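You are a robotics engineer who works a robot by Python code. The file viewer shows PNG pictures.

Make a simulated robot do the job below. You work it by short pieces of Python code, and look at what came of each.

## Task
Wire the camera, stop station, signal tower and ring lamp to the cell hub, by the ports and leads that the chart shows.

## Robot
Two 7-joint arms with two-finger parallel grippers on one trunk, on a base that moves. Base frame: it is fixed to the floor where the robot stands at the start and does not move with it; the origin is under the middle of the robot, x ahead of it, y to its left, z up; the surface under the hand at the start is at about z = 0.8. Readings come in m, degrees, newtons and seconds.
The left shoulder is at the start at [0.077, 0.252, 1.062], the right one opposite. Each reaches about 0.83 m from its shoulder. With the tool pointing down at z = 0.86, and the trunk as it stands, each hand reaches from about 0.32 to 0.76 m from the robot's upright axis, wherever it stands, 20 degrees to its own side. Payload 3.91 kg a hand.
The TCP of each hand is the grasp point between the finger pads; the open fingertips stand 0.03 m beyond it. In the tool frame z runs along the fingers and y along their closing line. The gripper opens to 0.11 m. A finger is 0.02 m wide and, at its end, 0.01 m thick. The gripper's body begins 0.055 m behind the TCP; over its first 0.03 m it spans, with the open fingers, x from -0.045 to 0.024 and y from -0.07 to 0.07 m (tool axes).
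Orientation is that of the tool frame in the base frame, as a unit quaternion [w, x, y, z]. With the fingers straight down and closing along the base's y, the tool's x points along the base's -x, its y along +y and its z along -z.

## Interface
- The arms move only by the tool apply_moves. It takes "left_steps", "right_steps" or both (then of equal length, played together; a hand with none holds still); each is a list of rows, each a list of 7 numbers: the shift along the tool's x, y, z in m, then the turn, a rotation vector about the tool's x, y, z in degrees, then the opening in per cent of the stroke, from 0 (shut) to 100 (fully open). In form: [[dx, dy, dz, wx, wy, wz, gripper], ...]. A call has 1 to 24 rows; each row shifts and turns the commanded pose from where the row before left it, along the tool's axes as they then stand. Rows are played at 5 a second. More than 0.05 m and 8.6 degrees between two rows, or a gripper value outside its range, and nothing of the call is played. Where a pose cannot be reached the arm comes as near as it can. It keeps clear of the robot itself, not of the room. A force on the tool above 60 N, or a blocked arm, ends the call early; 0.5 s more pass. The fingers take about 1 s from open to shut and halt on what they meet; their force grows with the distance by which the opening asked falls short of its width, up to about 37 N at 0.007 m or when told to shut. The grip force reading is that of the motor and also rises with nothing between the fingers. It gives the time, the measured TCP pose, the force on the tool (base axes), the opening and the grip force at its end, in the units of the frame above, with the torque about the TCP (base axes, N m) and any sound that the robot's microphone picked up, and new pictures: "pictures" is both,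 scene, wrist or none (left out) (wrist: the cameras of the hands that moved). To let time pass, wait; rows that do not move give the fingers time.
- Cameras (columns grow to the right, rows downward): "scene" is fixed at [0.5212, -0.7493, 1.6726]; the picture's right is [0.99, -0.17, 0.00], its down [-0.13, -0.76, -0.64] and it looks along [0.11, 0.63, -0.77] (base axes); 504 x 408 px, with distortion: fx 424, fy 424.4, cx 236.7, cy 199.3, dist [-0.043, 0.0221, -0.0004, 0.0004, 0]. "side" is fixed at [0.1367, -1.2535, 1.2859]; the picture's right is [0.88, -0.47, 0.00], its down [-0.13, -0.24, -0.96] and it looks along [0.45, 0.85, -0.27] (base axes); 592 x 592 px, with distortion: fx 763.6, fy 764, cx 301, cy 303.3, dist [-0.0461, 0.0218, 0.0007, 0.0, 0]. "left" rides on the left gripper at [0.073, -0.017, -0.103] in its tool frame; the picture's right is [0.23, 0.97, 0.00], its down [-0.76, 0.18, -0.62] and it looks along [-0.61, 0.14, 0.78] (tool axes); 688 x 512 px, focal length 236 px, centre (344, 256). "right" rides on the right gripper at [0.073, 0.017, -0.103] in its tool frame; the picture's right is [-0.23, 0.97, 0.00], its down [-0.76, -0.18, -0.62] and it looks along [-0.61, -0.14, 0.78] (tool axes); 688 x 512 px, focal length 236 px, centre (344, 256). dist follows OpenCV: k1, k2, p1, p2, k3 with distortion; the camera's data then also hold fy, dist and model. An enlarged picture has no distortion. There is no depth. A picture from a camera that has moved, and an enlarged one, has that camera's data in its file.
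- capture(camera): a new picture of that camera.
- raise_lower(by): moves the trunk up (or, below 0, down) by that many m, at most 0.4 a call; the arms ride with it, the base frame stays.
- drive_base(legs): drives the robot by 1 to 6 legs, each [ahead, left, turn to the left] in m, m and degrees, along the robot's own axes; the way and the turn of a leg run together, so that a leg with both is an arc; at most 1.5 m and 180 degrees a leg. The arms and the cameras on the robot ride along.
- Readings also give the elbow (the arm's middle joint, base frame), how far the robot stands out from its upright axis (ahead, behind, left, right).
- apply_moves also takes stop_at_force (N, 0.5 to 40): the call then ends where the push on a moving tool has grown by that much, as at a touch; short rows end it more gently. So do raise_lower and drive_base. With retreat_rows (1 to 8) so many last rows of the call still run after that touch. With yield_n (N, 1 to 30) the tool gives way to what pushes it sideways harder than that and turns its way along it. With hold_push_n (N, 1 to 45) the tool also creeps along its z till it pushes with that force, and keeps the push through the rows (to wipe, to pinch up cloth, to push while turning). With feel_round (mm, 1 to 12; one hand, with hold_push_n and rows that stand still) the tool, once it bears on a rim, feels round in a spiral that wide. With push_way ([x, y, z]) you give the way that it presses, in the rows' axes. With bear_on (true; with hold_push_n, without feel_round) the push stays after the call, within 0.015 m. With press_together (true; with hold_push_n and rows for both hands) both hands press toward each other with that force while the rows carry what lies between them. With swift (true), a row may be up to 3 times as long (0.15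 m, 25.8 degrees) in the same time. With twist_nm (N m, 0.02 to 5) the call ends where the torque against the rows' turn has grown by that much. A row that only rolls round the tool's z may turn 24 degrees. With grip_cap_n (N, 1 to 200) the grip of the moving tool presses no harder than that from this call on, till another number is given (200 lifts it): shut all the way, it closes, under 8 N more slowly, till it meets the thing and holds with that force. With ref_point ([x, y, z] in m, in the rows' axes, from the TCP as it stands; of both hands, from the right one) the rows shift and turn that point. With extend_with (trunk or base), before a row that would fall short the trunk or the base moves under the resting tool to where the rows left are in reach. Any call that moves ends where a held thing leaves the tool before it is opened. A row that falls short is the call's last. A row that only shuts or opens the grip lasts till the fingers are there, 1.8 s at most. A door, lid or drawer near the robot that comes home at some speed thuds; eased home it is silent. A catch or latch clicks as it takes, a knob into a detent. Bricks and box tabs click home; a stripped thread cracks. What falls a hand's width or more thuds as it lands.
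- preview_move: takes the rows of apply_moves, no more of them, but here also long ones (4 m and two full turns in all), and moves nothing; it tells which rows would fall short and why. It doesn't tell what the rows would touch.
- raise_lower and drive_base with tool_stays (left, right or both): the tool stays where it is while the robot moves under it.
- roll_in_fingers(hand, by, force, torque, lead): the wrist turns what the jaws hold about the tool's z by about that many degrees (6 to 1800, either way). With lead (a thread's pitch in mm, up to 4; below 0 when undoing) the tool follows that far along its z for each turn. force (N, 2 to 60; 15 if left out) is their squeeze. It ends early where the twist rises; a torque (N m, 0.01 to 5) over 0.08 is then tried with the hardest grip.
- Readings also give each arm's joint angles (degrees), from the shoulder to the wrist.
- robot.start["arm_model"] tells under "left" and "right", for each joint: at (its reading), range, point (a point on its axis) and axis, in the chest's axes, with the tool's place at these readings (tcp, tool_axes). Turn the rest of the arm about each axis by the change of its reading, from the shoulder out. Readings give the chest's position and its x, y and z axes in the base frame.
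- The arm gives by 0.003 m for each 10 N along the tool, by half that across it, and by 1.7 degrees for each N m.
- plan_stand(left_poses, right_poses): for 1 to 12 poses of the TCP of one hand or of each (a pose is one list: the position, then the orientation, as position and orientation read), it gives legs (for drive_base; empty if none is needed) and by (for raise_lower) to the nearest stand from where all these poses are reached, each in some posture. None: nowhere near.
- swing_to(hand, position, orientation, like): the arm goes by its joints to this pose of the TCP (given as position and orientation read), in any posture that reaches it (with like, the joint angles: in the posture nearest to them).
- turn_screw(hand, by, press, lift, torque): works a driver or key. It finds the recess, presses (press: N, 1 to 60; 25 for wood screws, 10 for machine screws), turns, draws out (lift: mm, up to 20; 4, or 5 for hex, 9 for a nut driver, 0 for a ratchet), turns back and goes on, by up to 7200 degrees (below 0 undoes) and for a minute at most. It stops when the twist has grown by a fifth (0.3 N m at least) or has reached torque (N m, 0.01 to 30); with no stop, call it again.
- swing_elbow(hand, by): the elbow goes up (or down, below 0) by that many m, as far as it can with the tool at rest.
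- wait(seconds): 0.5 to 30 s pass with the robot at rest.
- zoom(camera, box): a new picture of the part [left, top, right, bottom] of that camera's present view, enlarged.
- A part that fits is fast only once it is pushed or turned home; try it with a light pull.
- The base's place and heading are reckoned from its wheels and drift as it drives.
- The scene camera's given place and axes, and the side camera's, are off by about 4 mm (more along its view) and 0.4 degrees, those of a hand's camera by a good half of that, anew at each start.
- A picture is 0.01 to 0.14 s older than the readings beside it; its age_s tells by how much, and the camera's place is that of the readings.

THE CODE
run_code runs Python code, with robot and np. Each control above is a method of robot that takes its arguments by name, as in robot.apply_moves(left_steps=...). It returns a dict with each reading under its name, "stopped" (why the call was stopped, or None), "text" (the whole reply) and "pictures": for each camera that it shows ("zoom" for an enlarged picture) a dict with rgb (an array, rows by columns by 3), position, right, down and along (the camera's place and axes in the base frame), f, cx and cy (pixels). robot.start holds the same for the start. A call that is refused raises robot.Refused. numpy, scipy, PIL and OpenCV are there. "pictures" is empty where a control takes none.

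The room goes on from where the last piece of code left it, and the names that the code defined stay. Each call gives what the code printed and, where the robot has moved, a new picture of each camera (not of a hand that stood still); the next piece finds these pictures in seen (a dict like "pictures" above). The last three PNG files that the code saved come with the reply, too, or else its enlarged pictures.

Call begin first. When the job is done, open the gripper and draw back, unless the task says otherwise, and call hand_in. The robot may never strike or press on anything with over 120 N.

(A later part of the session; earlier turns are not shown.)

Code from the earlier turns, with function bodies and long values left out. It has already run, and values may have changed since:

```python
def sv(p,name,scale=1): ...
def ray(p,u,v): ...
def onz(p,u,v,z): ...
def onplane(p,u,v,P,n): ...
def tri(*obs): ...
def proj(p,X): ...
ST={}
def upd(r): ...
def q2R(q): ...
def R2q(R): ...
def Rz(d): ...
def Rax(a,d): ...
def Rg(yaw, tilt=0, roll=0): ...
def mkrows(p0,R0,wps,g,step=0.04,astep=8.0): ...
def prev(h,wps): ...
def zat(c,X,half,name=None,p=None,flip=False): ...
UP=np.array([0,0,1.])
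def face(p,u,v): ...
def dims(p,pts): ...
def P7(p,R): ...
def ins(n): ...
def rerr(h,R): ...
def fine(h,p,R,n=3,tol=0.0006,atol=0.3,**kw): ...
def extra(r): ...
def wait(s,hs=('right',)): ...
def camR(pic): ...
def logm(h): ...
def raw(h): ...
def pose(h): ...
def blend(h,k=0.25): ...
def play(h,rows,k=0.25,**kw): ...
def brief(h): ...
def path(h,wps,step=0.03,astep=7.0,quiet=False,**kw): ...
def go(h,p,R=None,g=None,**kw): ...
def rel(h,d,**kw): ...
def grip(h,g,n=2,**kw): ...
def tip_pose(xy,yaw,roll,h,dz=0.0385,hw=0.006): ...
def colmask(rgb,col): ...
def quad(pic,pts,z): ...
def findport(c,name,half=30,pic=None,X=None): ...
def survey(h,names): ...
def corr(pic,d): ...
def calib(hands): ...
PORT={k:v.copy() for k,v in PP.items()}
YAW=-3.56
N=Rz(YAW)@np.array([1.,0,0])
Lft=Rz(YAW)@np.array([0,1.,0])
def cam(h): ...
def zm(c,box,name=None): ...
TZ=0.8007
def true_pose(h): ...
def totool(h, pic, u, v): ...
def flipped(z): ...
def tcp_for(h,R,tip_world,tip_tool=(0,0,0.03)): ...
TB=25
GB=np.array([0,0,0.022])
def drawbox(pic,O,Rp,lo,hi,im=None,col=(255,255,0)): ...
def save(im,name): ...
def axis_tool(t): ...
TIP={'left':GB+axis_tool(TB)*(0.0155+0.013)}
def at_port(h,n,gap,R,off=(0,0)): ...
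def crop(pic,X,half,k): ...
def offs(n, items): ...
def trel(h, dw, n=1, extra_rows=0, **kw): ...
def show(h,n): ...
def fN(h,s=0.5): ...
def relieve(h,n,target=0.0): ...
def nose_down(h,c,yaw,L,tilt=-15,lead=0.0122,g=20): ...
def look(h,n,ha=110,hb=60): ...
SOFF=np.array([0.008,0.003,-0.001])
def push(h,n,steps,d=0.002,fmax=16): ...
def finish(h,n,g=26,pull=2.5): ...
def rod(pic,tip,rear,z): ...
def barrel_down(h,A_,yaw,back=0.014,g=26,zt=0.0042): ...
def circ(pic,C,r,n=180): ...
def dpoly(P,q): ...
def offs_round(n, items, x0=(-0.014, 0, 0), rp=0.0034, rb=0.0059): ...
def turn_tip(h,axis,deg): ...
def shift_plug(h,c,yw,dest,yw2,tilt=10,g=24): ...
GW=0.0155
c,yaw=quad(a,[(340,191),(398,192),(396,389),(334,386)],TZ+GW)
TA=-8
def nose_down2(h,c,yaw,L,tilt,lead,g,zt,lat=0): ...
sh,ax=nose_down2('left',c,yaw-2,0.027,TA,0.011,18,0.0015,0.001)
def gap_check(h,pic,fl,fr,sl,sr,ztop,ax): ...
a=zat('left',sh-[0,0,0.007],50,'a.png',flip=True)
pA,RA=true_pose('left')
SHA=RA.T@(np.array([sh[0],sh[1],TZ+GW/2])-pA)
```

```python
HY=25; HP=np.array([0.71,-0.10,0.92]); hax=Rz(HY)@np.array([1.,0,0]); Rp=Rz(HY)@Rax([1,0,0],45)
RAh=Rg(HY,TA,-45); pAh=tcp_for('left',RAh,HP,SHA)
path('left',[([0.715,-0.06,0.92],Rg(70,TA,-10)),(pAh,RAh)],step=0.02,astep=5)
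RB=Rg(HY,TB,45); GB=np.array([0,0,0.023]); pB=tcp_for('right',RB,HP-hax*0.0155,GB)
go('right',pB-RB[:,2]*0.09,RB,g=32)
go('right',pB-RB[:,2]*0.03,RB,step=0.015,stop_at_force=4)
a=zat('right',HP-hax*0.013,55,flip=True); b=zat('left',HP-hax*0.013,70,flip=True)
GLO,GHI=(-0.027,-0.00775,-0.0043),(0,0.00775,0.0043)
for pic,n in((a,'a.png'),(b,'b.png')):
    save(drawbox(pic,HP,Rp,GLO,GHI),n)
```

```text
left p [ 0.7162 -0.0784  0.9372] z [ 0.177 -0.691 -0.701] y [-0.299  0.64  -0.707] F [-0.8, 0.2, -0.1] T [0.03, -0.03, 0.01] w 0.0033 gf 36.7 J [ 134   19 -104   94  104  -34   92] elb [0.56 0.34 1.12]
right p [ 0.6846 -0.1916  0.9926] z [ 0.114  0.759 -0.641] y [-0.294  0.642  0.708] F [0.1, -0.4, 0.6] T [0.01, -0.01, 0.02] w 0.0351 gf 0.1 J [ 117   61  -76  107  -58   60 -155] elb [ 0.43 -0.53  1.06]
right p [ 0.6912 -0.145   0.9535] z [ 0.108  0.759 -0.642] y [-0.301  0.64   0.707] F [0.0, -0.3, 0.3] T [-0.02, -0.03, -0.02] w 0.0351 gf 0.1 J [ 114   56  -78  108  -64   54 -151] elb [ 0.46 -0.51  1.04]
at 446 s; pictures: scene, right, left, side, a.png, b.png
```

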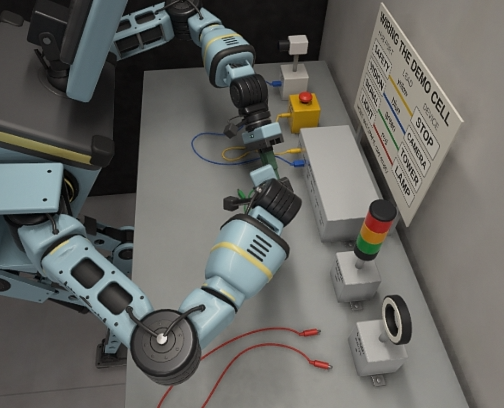

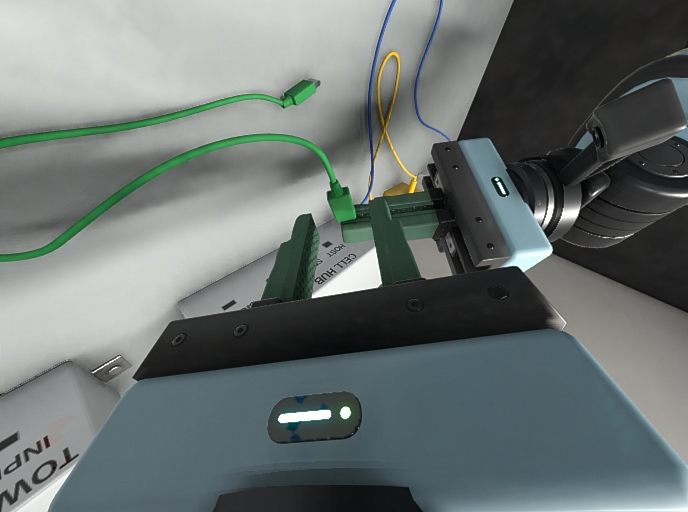

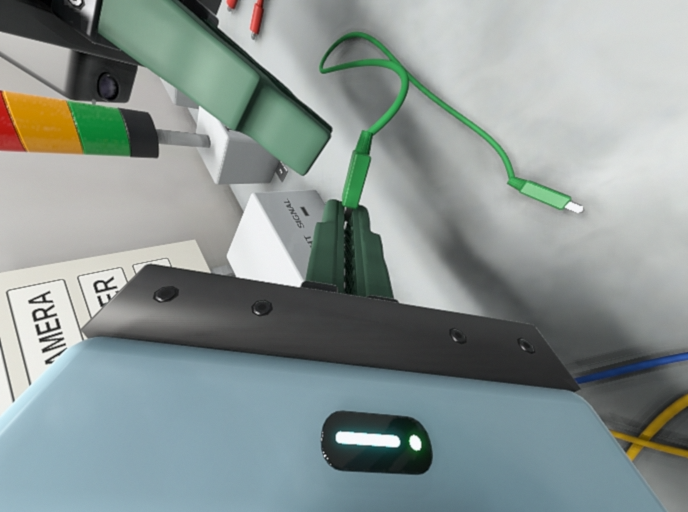

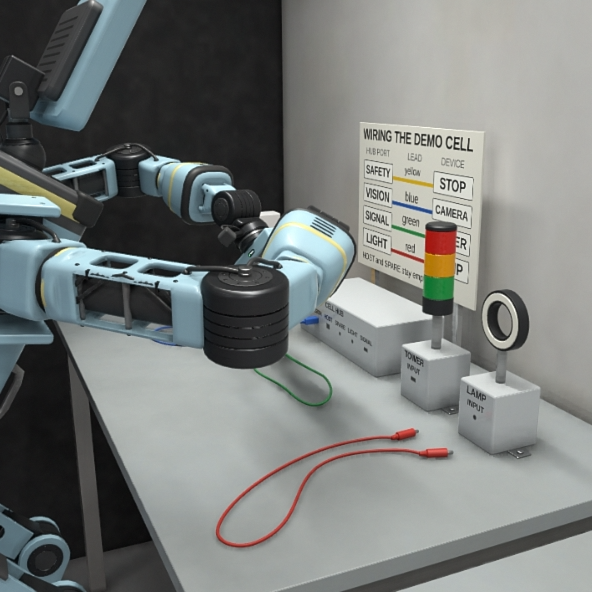

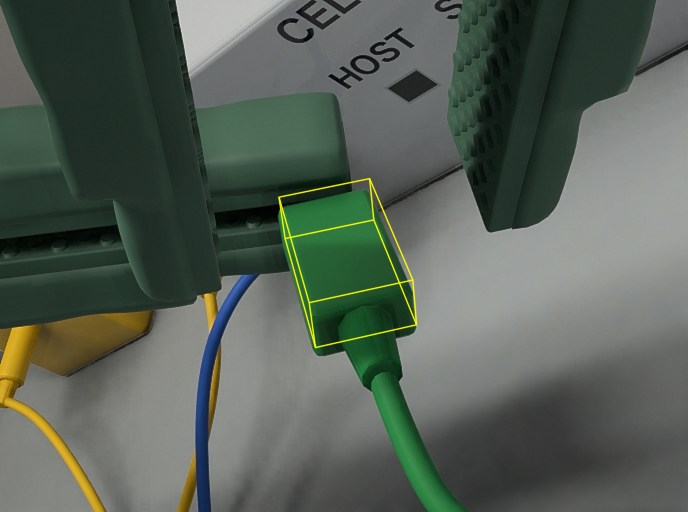

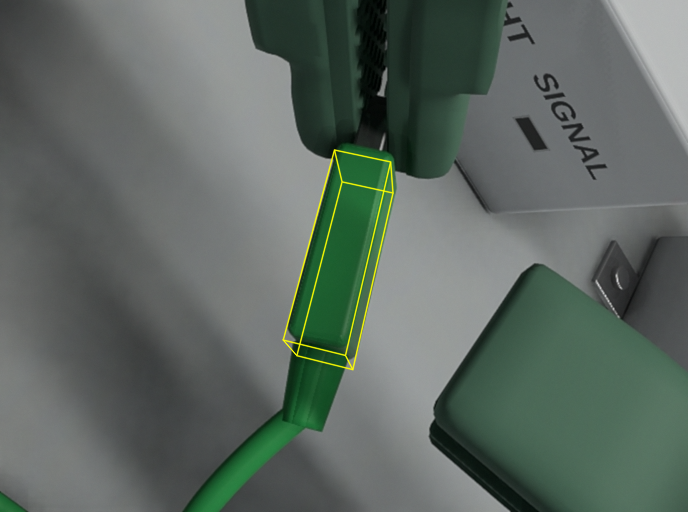

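```python
r=go('right',pB,RB,step=0.005,stop_at_force=4)
assert not r['stopped']
grip('right',0,4,grip_cap_n=200)
assert 0.013<ST['right_width']<0.017
grip('left',20,3)
p,R=pose('left')
go('left',p-R[:,2]*0.018+hax*0.004,R,step=0.006)
a=zat('left',HP,60,flip=True)
save(drawbox(a,HP,Rp,(0,-0.006,-0.00225),(0.009,0.006,0.00225),drawbox(a,HP,Rp,GLO,GHI)),'c.png')
go('left',p-R[:,2]*0.08+hax*0.005,R,step=0.02)
TIP['right']=GB+axis_tool(TB)*(0.0155+0.009)
RI=Rg(YAW,TB)
path('right',[([0.72,-0.22,0.94],Rg(10,TB,20)),(at_port('right','TOWER',0.05,RI)+[0,0,0.03],RI),(at_port('right','TOWER',0.018,RI),RI)],step=0.015,astep=5)
go('right',at_port('right','TOWER',0.006,RI),RI,step=0.004,stop_at_force=3)
a2,b2=look('right','TOWER')
```

```text
right p [ 0.6945 -0.1222  0.9341] z [ 0.105  0.761 -0.64 ] y [-0.302  0.638  0.708] F [0.1, -1.1, 0.2] T [-0.01, 0.0, 0.03] w 0.0351 gf 0.1 J [ 112   52  -79  107  -67   51 -150] elb [ 0.47 -0.5   1.04]
right p [ 0.6922 -0.1227  0.9354] z [ 0.114  0.757 -0.643] y [-0.305  0.643  0.703] F [-1.0, -1.4, -0.5] T [-0.06, 0.01, 0.01] w 0.0147 gf 37.3 J [ 112   52  -79  107  -68   51 -150] elb [ 0.47 -0.5   1.03]
left p [ 0.7162 -0.0783  0.937 ] z [ 0.176 -0.693 -0.7  ] y [-0.301  0.639 -0.708] F [-0.4, -0.4, 0.6] T [0.01, 0.05, 0.01] w 0.0224 gf 0.1 J [ 133   19 -104   94  104  -34   92] elb [0.56 0.33 1.12]
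left p [ 0.717  -0.0644  0.95  ] z [ 0.176 -0.693 -0.7  ] y [-0.301  0.639 -0.708] F [-0.1, 0.9, -0.4] T [-0.01, -0.02, 0.0] w 0.0224 gf 0.0 J [ 134   21 -103   95  105  -35   91] elb [0.56 0.34 1.12]
left p [ 0.7073 -0.0217  0.9906] z [ 0.169 -0.694 -0.7  ] y [-0.294  0.642 -0.708] F [-0.7, -0.2, 0.4] T [0.02, -0.01, 0.02] w 0.0224 gf 0.1 J [136  29 -99 100 109 -41  88] elb [0.54 0.39 1.14]
right p [ 0.7612 -0.3354  0.8602] z [ 0.425 -0.028 -0.905] y [0.066 0.998 0.   ] F [0.2, 0.6, -0.3] T [0.02, 0.01, -0.02] w 0.0147 gf 37.3 J [ 123   60  -95  104 -111   69 -127] elb [ 0.44 -0.52  1.06]
right p [ 0.7715 -0.3336  0.8607] z [ 0.427 -0.025 -0.904] y [0.063 0.998 0.002] F [0.1, -0.3, -0.9] T [-0.02, 0.02, -0.02] w 0.0147 gf 37.0 J [ 123   58  -95  101 -110   69 -129] elb [ 0.45 -0.52  1.06]
at 458 s; pictures: scene, right, left, side, c.png, a.png, b.png
```

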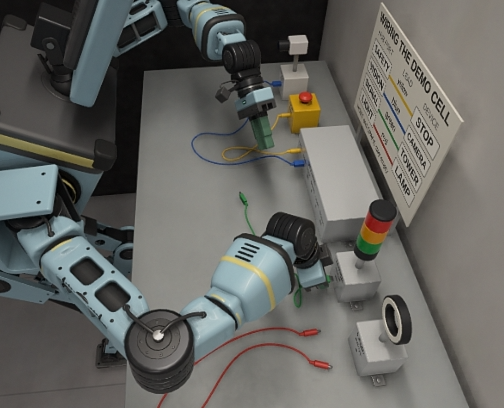

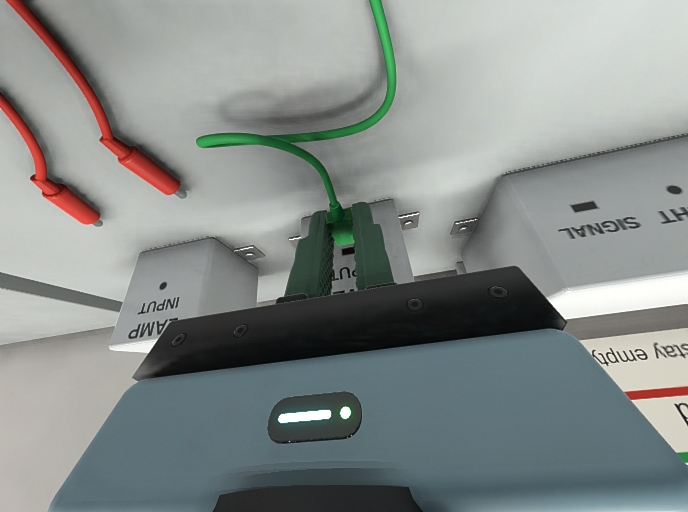

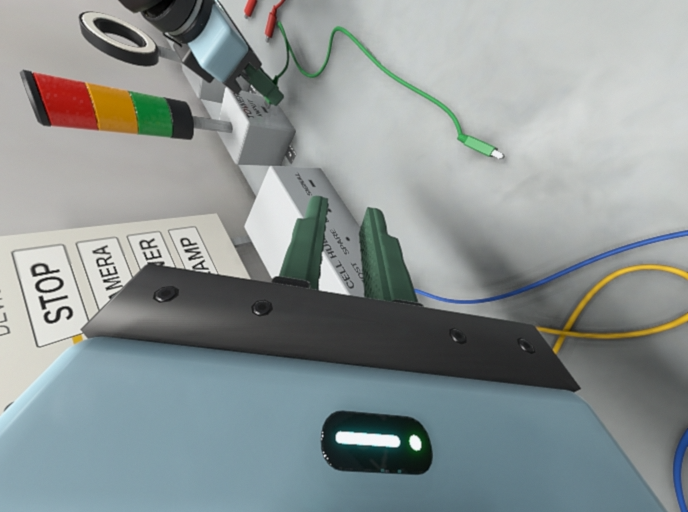

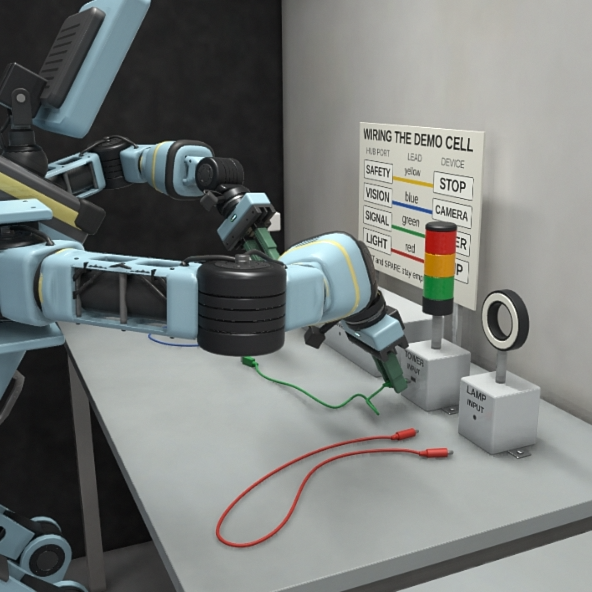

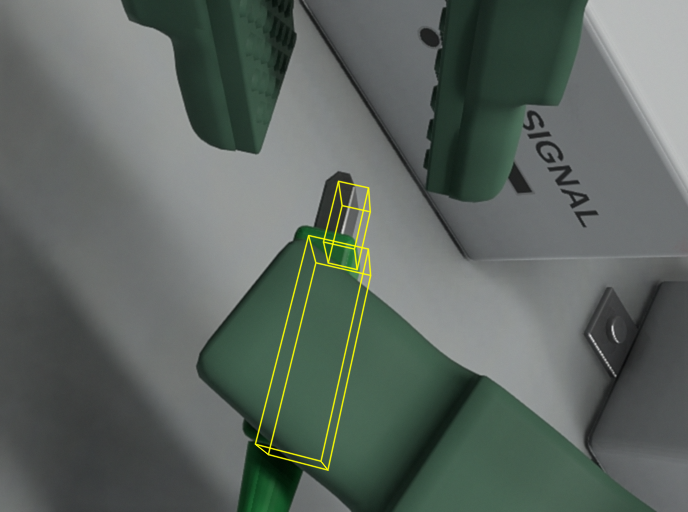

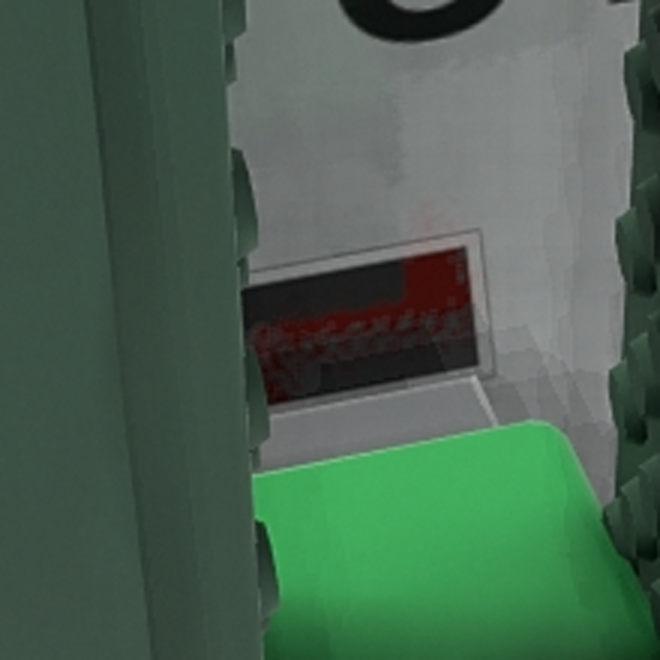

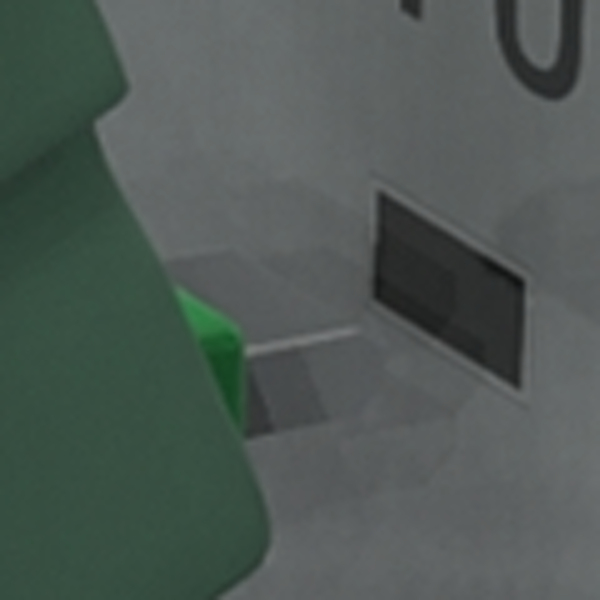

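```python
x=offs('TOWER',[(b2,(-0.0067,0.0028),(524,279),(-0.006,0.00225),(360,329)),(a2,(-0.0067,0.0028),(467,247),(-0.006,0.00225),(474,377))])
assert np.all(np.abs(x[1:])<0.003)
trel('right',-Lft*x[1]-UP*x[2]+N*0.003,2,2)
a2,b2=look('right','TOWER')
```

```text
offset mm (along,left,up) [-8.01  0.95 -1.21] res [ 0.04 -0.08  0.02  0.08]
at 459 s; pictures: scene, right, side, a.png, b.png
```

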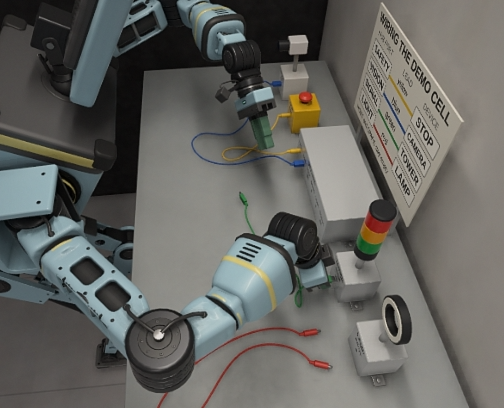

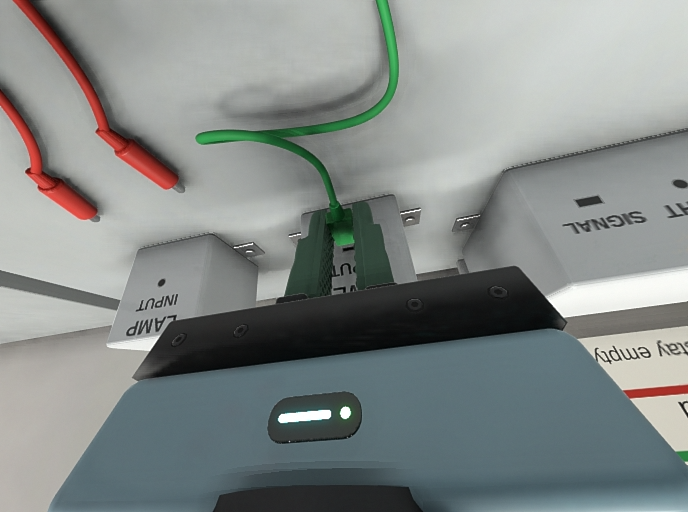

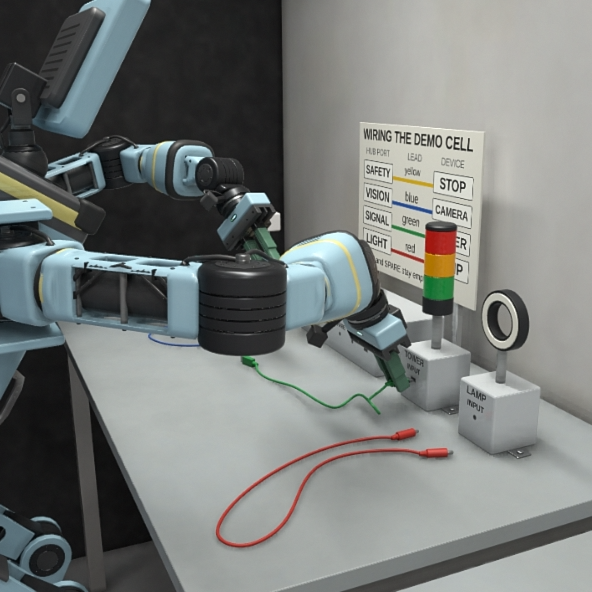

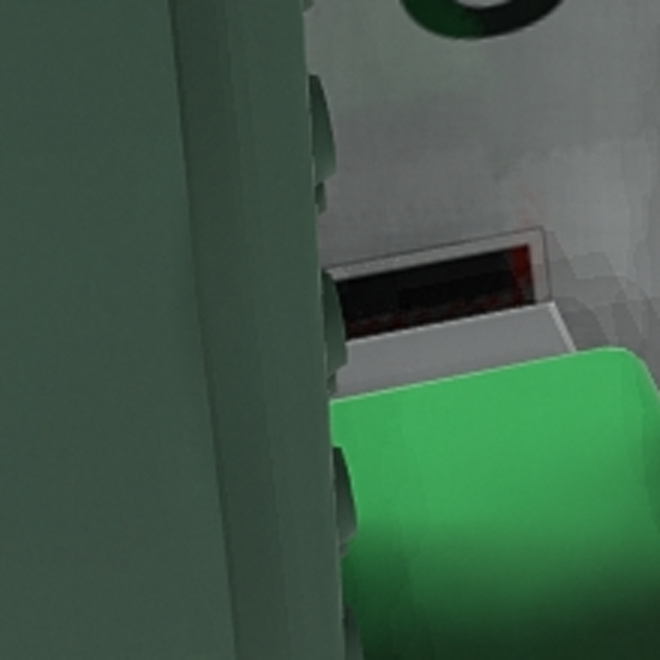

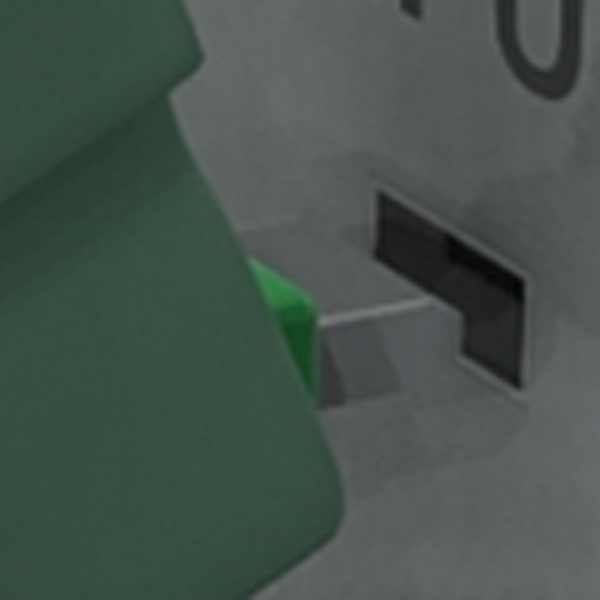

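```python
x=offs('TOWER',[(b2,(-0.0067,0.0028),(524,279),(-0.006,0.00225),(432,299)),(a2,(-0.0067,0.0028),(527,244),(-0.006,0.00225),(553,302))])
d=proj(b2,PORT['TOWER']+N*0.005)-proj(b2,PORT['TOWER']); print('slope',d[1]/d[0])
trel('right',-Lft*x[1]-UP*x[2],1,2)
push('right','TOWER',4,fmax=6)
a2,b2=look('right','TOWER')
```

```text
offset mm (along,left,up) [-5.11 -0.7   0.42] res [ 0.03 -0.06  0.02  0.06]
slope -0.17805230508240144
  tip mm (in,left,up) [-0.5 -0.3  1.3] F [-0.4 -0.   0.9] T [-0.01, -0.02, 0.02] w 0.0147
  tip mm (in,left,up) [ 0.4 -0.5  0.8] F [-1.3 -0.9 -0.5] T [-0.01, 0.02, 0.03] w 0.0147
  tip mm (in,left,up) [ 2.6 -0.8  0.7] F [-2.9  0.6  0.9] T [0.02, 0.1, 0.02] w 0.0147
  tip mm (in,left,up) [1.8 0.2 0.4] F [-4.6 -0.3 -0.2] T [0.0, 0.09, -0.01] w 0.0147
at 464 s; pictures: scene, right, side, a.png, b.png
```

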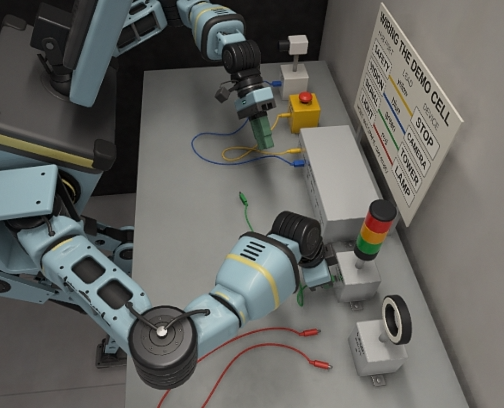

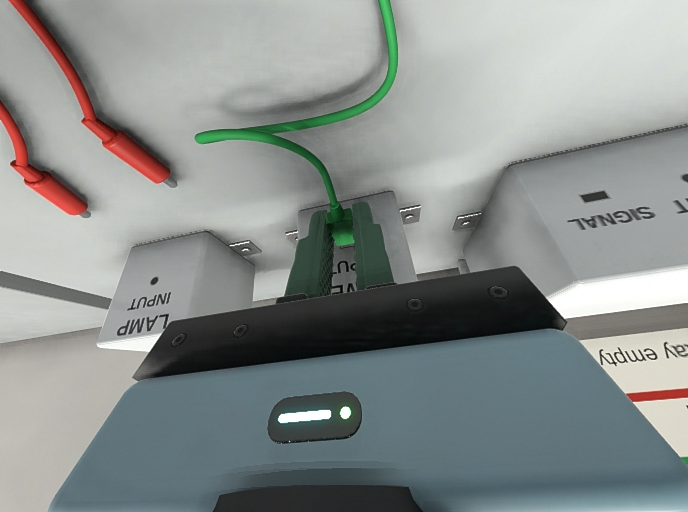

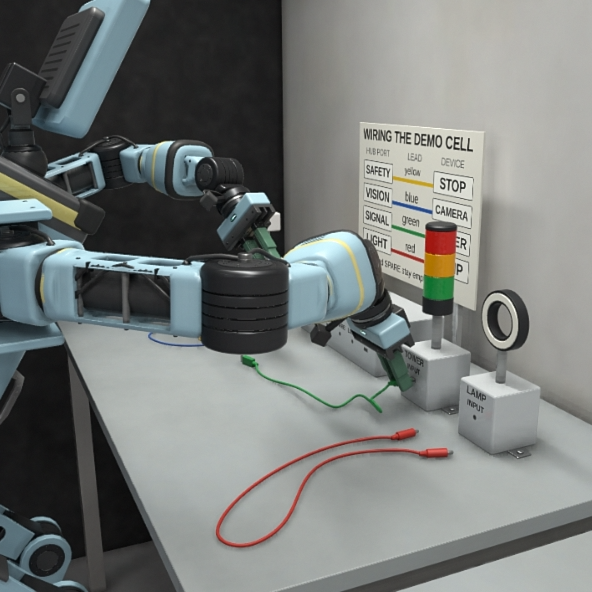

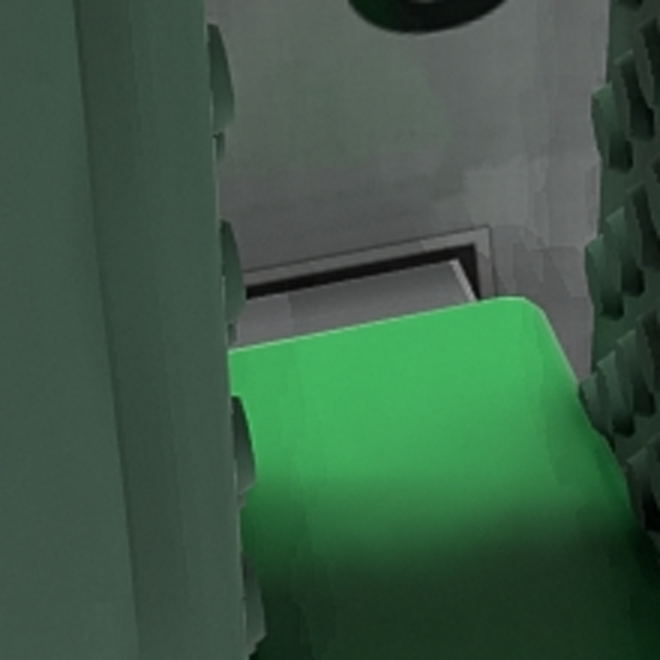

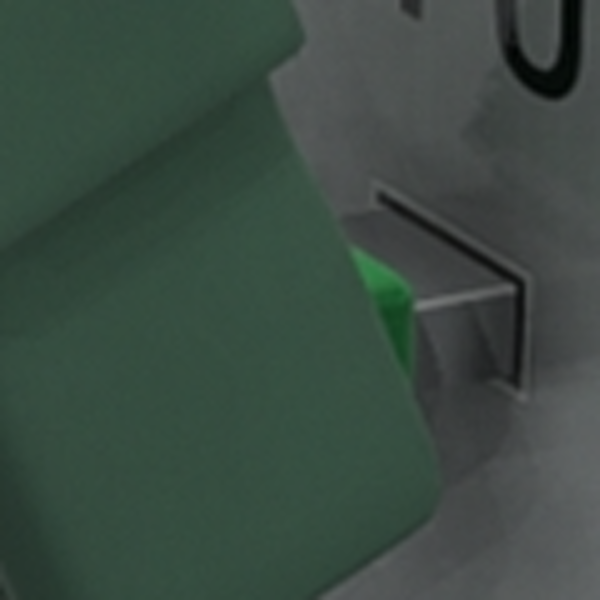

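```python
push('right','TOWER',9,fmax=16)
a2,b2=look('right','TOWER')
c=zat('side',PORT['TOWER']+[0,0,0.09],90,'c.png')
```

```text
tip mm (in,left,up) [ 3.3 -0.5  0.7] F [-7.9 -1.3  0.6] T [-0.01, 0.14, -0.01] w 0.0147
  (pose differs from command by mm [-4.4  0.2  0.1] deg 0.7 )
  tip mm (in,left,up) [4.2 0.1 0.5] F [-10.3  -0.4   0.5] T [-0.01, 0.17, -0.02] w 0.0147
  tip mm (in,left,up) [ 4.6 -1.   1.4] F [-11.9  -0.7   0.9] T [-0.03, 0.23, -0.03] w 0.0147
  >> heard: snap
  tip mm (in,left,up) [ 9.2 -0.5  0.7] F [-8.6 -0.8 -0.5] T [0.01, 0.14, -0.03] w 0.0147
  tip mm (in,left,up) [ 9.7 -0.4  0.7] F [-12.6  -0.5   1. ] T [0.02, 0.24, 0.02] w 0.0147
  tip mm (in,left,up) [ 9.8  1.1 -0.2] F [-18.2  -0.7   0.6] T [0.06, 0.32, -0.05] w 0.0147
at 471 s; pictures: scene, right, side, a.png, b.png, c.png
```

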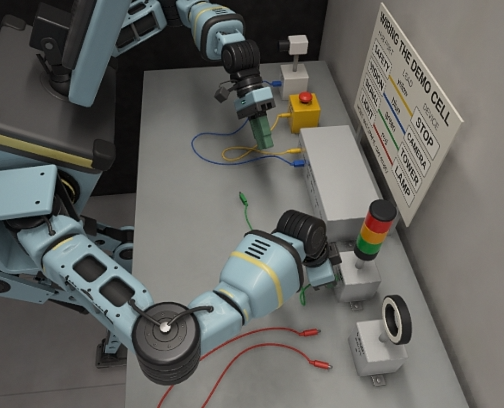

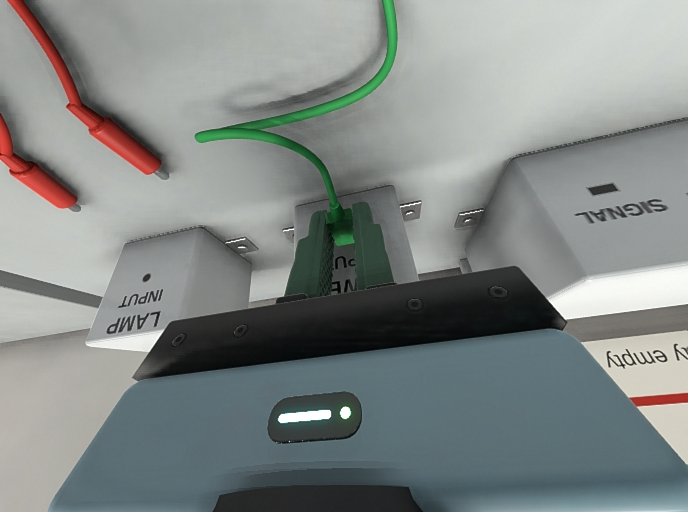

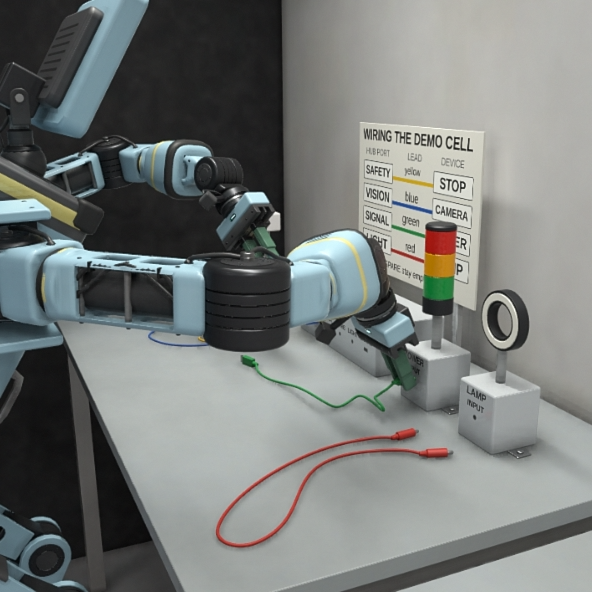

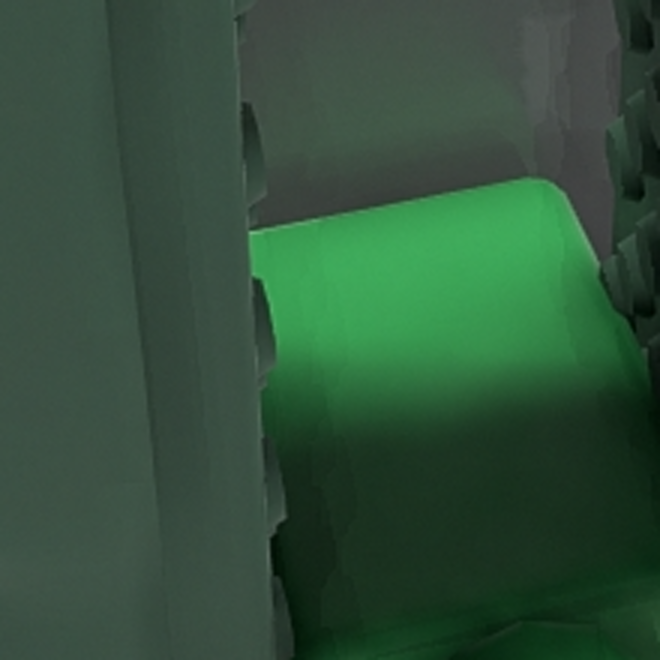

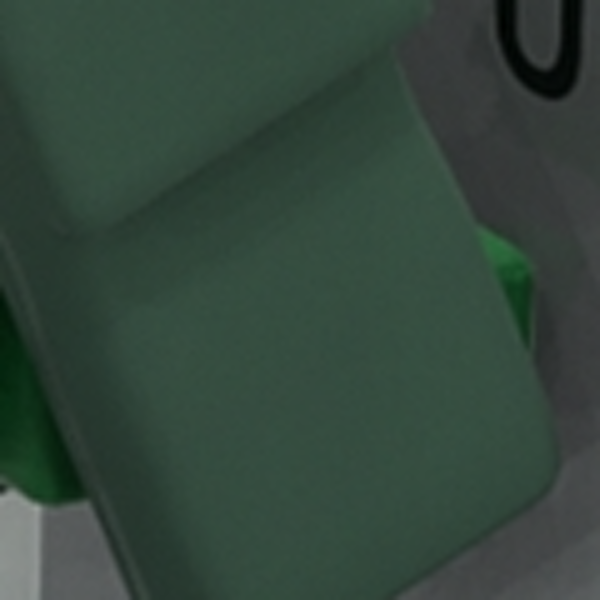

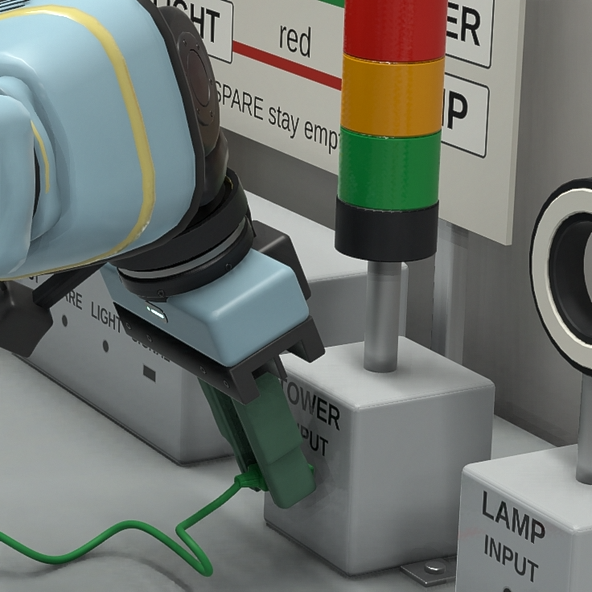

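```python
finish('right','TOWER',g=26,pull=2.0)
go('right',[0.64,-0.38,1.0],Rg(0,15,10))
X=onz(seen['scene'],243,199,0.81)+[-0.004,-0.002,0]; print(X)
go('left',[0.67,0.0,0.96],Rg(60,-8))
go('left',[X[0]-0.005,X[1]+0.025,0.89],Rg(98,-8),g=18)
a=zat('left',X,50,'a.png',flip=True)
```

```text
(pose differs from command by mm [ 4.4  0.7 -0.9] deg 0.7 )
  tip mm (in,left,up) [9.9 1.  0.1] F [-0.7  0.4 -1.1] T [0.01, 0.03, 0.03] w 0.0147
  tip mm (in,left,up) [9.8 0.9 0. ] F [ 2.1 -0.6  0.3] T [-0.03, -0.02, 0.01] w 0.0147
  tip mm (in,left,up) [ 9.8  1.  -0. ] F [-7.7 -0.5 -0.3] T [0.02, 0.16, 0.03] w 0.0147
  tip mm (in,left,up) [9.8 1.1 0.1] F [-0.5 -0.   0.3] T [0.0, 0.02, 0.01] w 0.0147
right p [ 0.7881 -0.3351  0.8607] z [ 0.425 -0.025 -0.905] y [0.061 0.998 0.001] F [-0.5, -0.3, -0.4] T [0.03, -0.02, 0.03] w 0.0289 gf 0.1 J [ 122   56  -94   97 -109   69 -131] elb [ 0.46 -0.51  1.05]
right p [ 0.7612 -0.335   0.9071] z [ 0.425 -0.025 -0.905] y [0.061 0.998 0.001] F [-0.2, 0.1, 0.8] T [-0.02, 0.03, 0.02] w 0.0289 gf 0.1 J [ 125   59  -92  104 -108   74 -130] elb [ 0.44 -0.52  1.07]
right p [ 0.6399 -0.38    1.0007] z [ 0.255  0.165 -0.953] y [0.002 0.985 0.171] F [-0.7, 0.2, -0.4] T [0.0, -0.01, 0.0] w 0.0289 gf 0.1 J [ 132   78  -81  114  -82   89 -141] elb [ 0.34 -0.57  1.09]
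[ 0.6531 -0.0531  0.81  ]
left p [ 0.6702 -0.0001  0.9594] z [-0.073 -0.118 -0.99 ] y [-0.865  0.501  0.004] F [-0.1, 0.3, 0.1] T [-0.04, 0.01, 0.0] w 0.0224 gf 0.0 J [ 148   12 -111   88  123  -73  127] elb [0.55 0.3  1.2 ]
left p [ 0.6478 -0.0283  0.892 ] z [ 0.018 -0.137 -0.99 ] y [-0.991 -0.136  0.001] F [-0.3, 0.1, -0.3] T [0.03, -0.01, 0.02] w 0.0201 gf 0.0 J [ 150    6 -121   96  119  -54  172] elb [0.54 0.26 1.21]
at 495 s; pictures: scene, right, left, side, b.png, c.png, a.png
```

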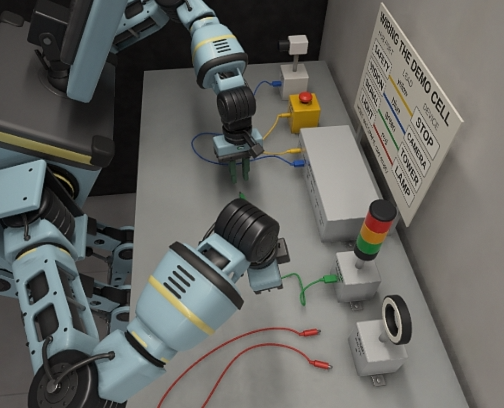

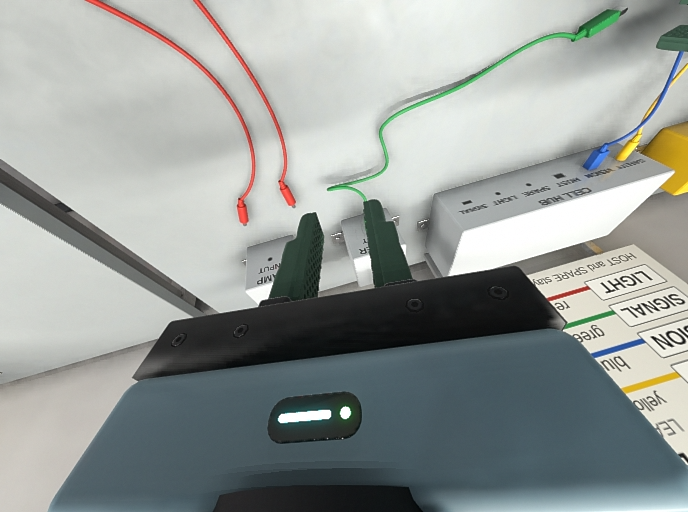

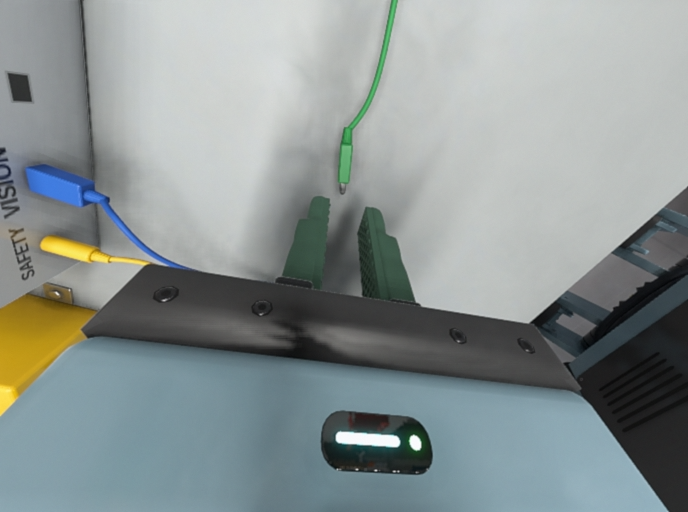

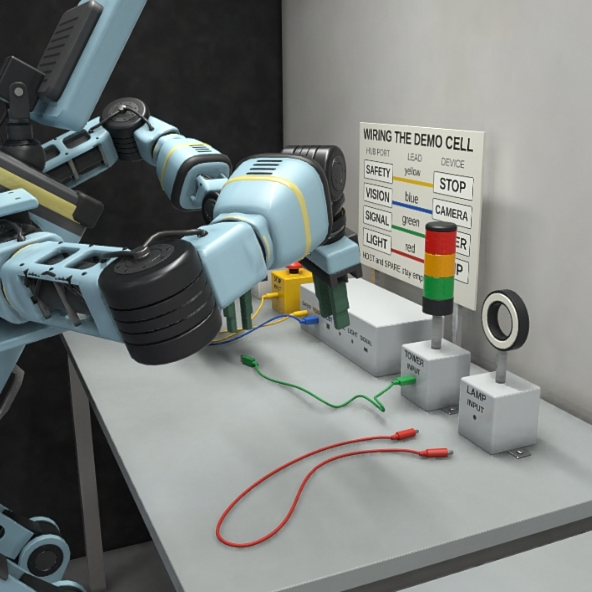

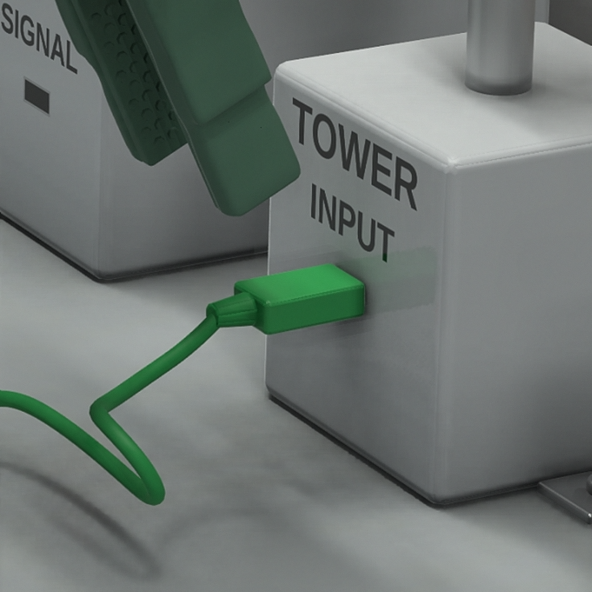

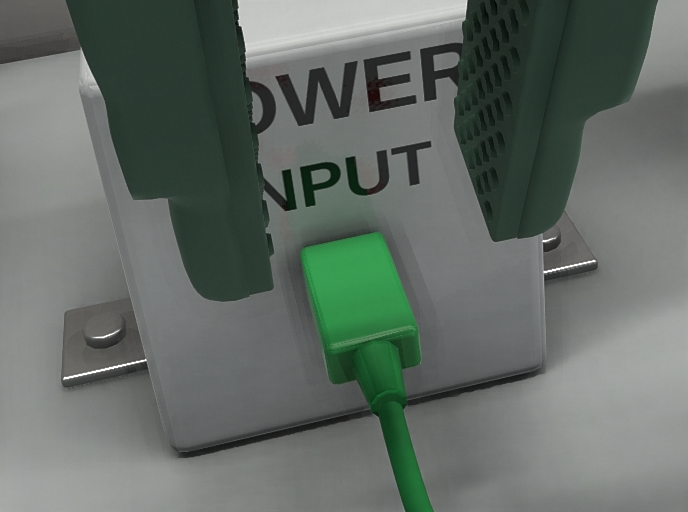

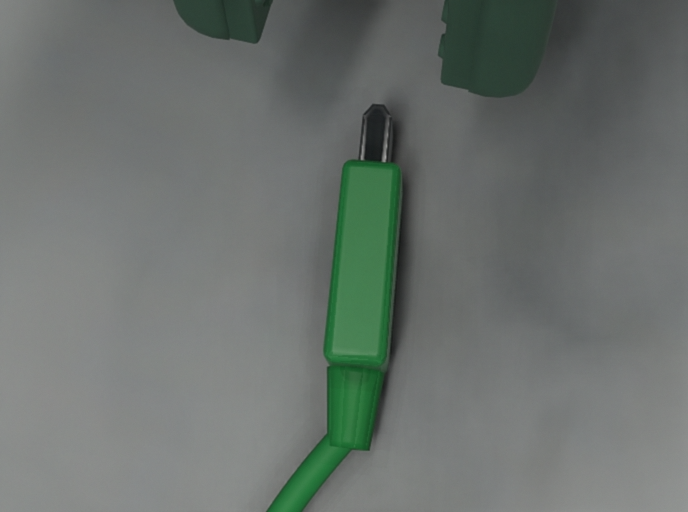

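```python
c,yaw=quad(a,[(343,160),(402,163),(388,366),(323,363)],TZ+GW)
for dy in (0,2,4,6):
    R=Rg(yaw-dy,TA); ax=Rz(yaw-dy)@np.array([1.,0,0]); w=c+ax*0.0245; w[2]=TZ-0.0005; t=tcp_for('left',R,w)
    r=prev('left',[(t+[0,0,0.02],R),(t,R)])
    if 'every row is in reach' in r['text']: break
sh,ax=nose_down2('left',c,yaw-dy,0.027,TA,0.0113,18,0.0015,0.001)
r=trel('left',[0,0,-0.002],2,2,stop_at_force=2); brief('left')
a=zat('left',sh-[0,0,0.007],45,'a.png',flip=True)
```

```text
centre [ 0.6573 -0.0536  0.8162] yaw 105.8 [0.0087, 0.0273, 0.0089, 0.0274]
every row is in reach
every row is in reach
left p [ 0.6489 -0.0239  0.8537] z [ 0.042 -0.137 -0.99 ] y [-0.962 -0.271 -0.003] F [0.1, -0.3, -0.8] T [-0.01, 0.04, -0.01] w 0.0201 gf 0.0 J [ 156   -3 -136   97  132  -39  173] elb [0.53 0.21 1.24]
left p [ 0.6468 -0.0259  0.8336] z [ 0.041 -0.134 -0.99 ] y [-0.962 -0.271 -0.003] F [-0.2, 0.0, 0.2] T [0.0, -0.03, 0.01] w 0.0201 gf 0.1 J [ 155   -5 -138   97  132  -36  173] elb [0.53 0.2  1.23]
left p [ 0.6477 -0.0262  0.8315] z [ 0.042 -0.137 -0.99 ] y [-0.962 -0.271 -0.003] F [-0.1, -0.4, 0.1] T [-0.02, 0.0, 0.03] w 0.0201 gf 0.1 J [ 154   -5 -138   97  132  -36  173] elb [0.54 0.2  1.23]
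at 498 s; pictures: scene, left, side, a.png
```

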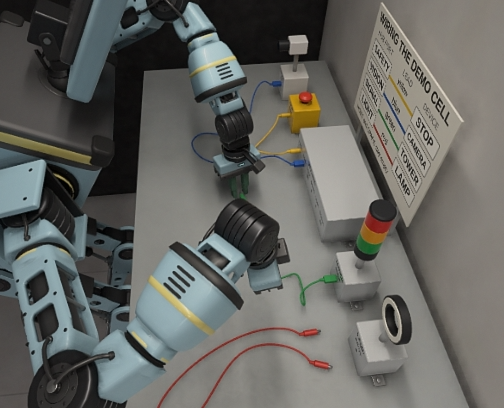

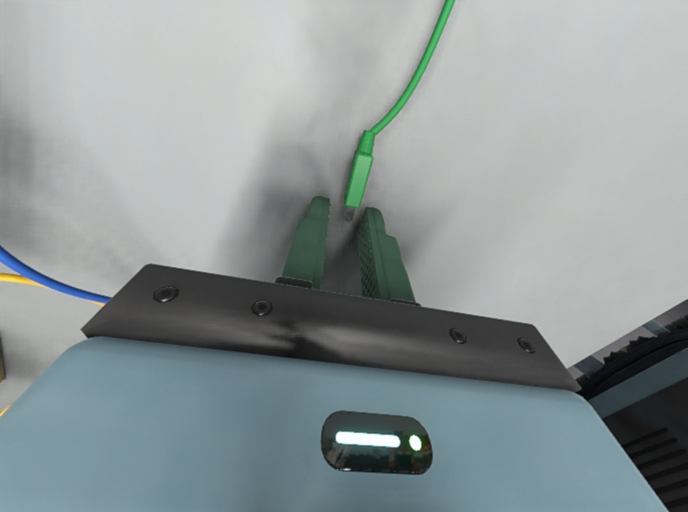

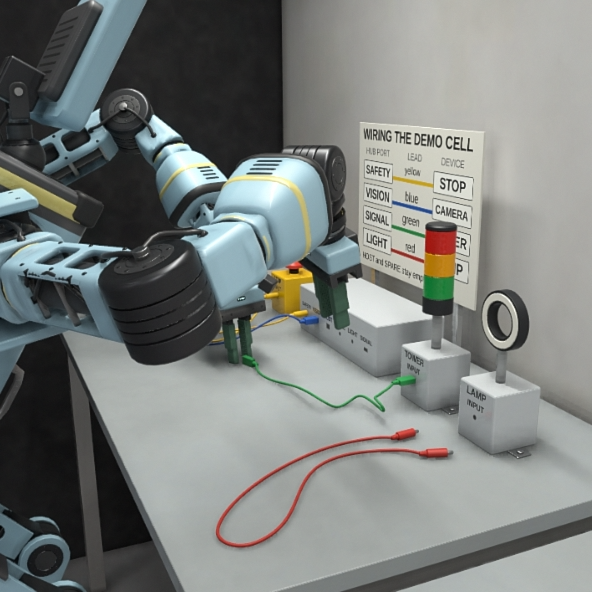

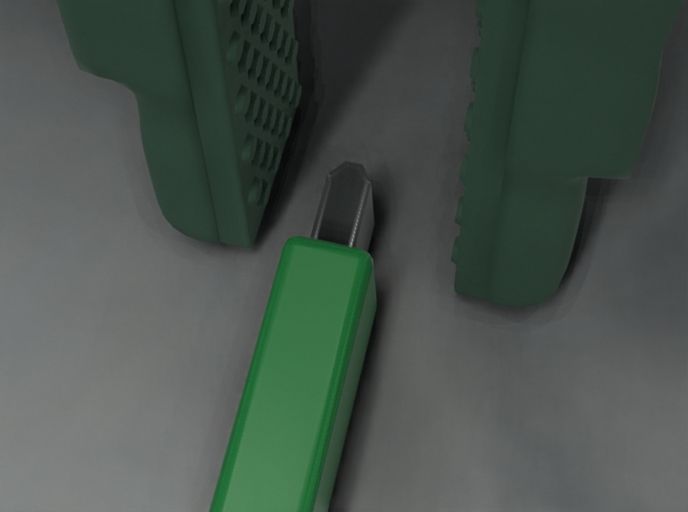

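```python
gap_check('left',a,(251,247),(456,291),(286,236),(374,253),GW,ax)
p,R=pose('left'); trel('left',R[:,1]*0.0015-ax*0.0004,1,2)
grip('left',0,4,grip_cap_n=30)
c_=zat('left',sh-[0,0,0.007],50,'c.png',flip=True)
assert 0.002<ST['left_width']<0.006
SHA=np.array([0.0119,0,0.0234])
rel('left',[0,-0.003,0.04],step=0.012)
HP=np.array([0.70,-0.11,0.915])
RAh=Rg(HY,TA,-45); pAh=tcp_for('left',RAh,HP,SHA)
path('left',[([0.68,-0.06,0.915],Rg(70,TA,-10)),(pAh,RAh)],step=0.02,astep=5)
pB=tcp_for('right',RB,HP-hax*0.016,GB)
go('right',pB-RB[:,2]*0.09,RB,g=32)
go('right',pB-RB[:,2]*0.03,RB,step=0.015,stop_at_force=4)
a=zat('right',HP-hax*0.013,55,flip=True); b=zat('left',HP-hax*0.013,70,flip=True)
for pic,n in((a,'a.png'),(b,'b.png')):
    save(drawbox(pic,HP,Rp,GLO,GHI),n)
```

```text
0.003 finger edge ahead of shoulder mm 2.0 lateral -1.2 gap 0.0218
0.005 finger edge ahead of shoulder mm 1.4 lateral -1.4 gap 0.0215
left p [ 0.6473 -0.0259  0.831 ] z [ 0.036 -0.135 -0.99 ] y [-0.963 -0.269  0.002] F [0.1, 0.0, 0.2] T [0.01, -0.02, -0.01] w 0.0032 gf 36.7 J [ 155   -5 -139   96  134  -36  172] elb [0.53 0.2  1.23]
left p [ 0.6469 -0.0303  0.8715] z [ 0.036 -0.135 -0.99 ] y [-0.963 -0.269  0.002] F [-0.6, -0.5, -0.1] T [0.0, -0.01, -0.02] w 0.0032 gf 36.8 J [ 158   -3 -135   97  135  -41  172] elb [0.53 0.21 1.25]
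left p [ 0.7075 -0.0885  0.9309] z [ 0.171 -0.695 -0.698] y [-0.299  0.638 -0.709] F [0.6, -0.7, 0.6] T [-0.01, 0.03, -0.01] w 0.0032 gf 36.2 J [ 137   17 -109   95  107  -29   93] elb [0.56 0.32 1.14]
right p [ 0.6743 -0.202   0.9886] z [ 0.111  0.761 -0.64 ] y [-0.296  0.64   0.71 ] F [0.0, 1.5, -0.6] T [0.0, 0.0, 0.01] w 0.0348 gf 0.0 J [ 119   64  -79  109  -56   59 -157] elb [ 0.42 -0.54  1.06]
right p [ 0.6786 -0.1552  0.9487] z [ 0.108  0.762 -0.639] y [-0.297  0.638  0.711] F [0.1, 1.2, 0.0] T [0.0, -0.01, -0.01] w 0.0348 gf 0.0 J [ 117   59  -84  110  -61   51 -153] elb [ 0.44 -0.52  1.05]
at 511 s; pictures: scene, right, left, side, c.png, a.png, b.png
```

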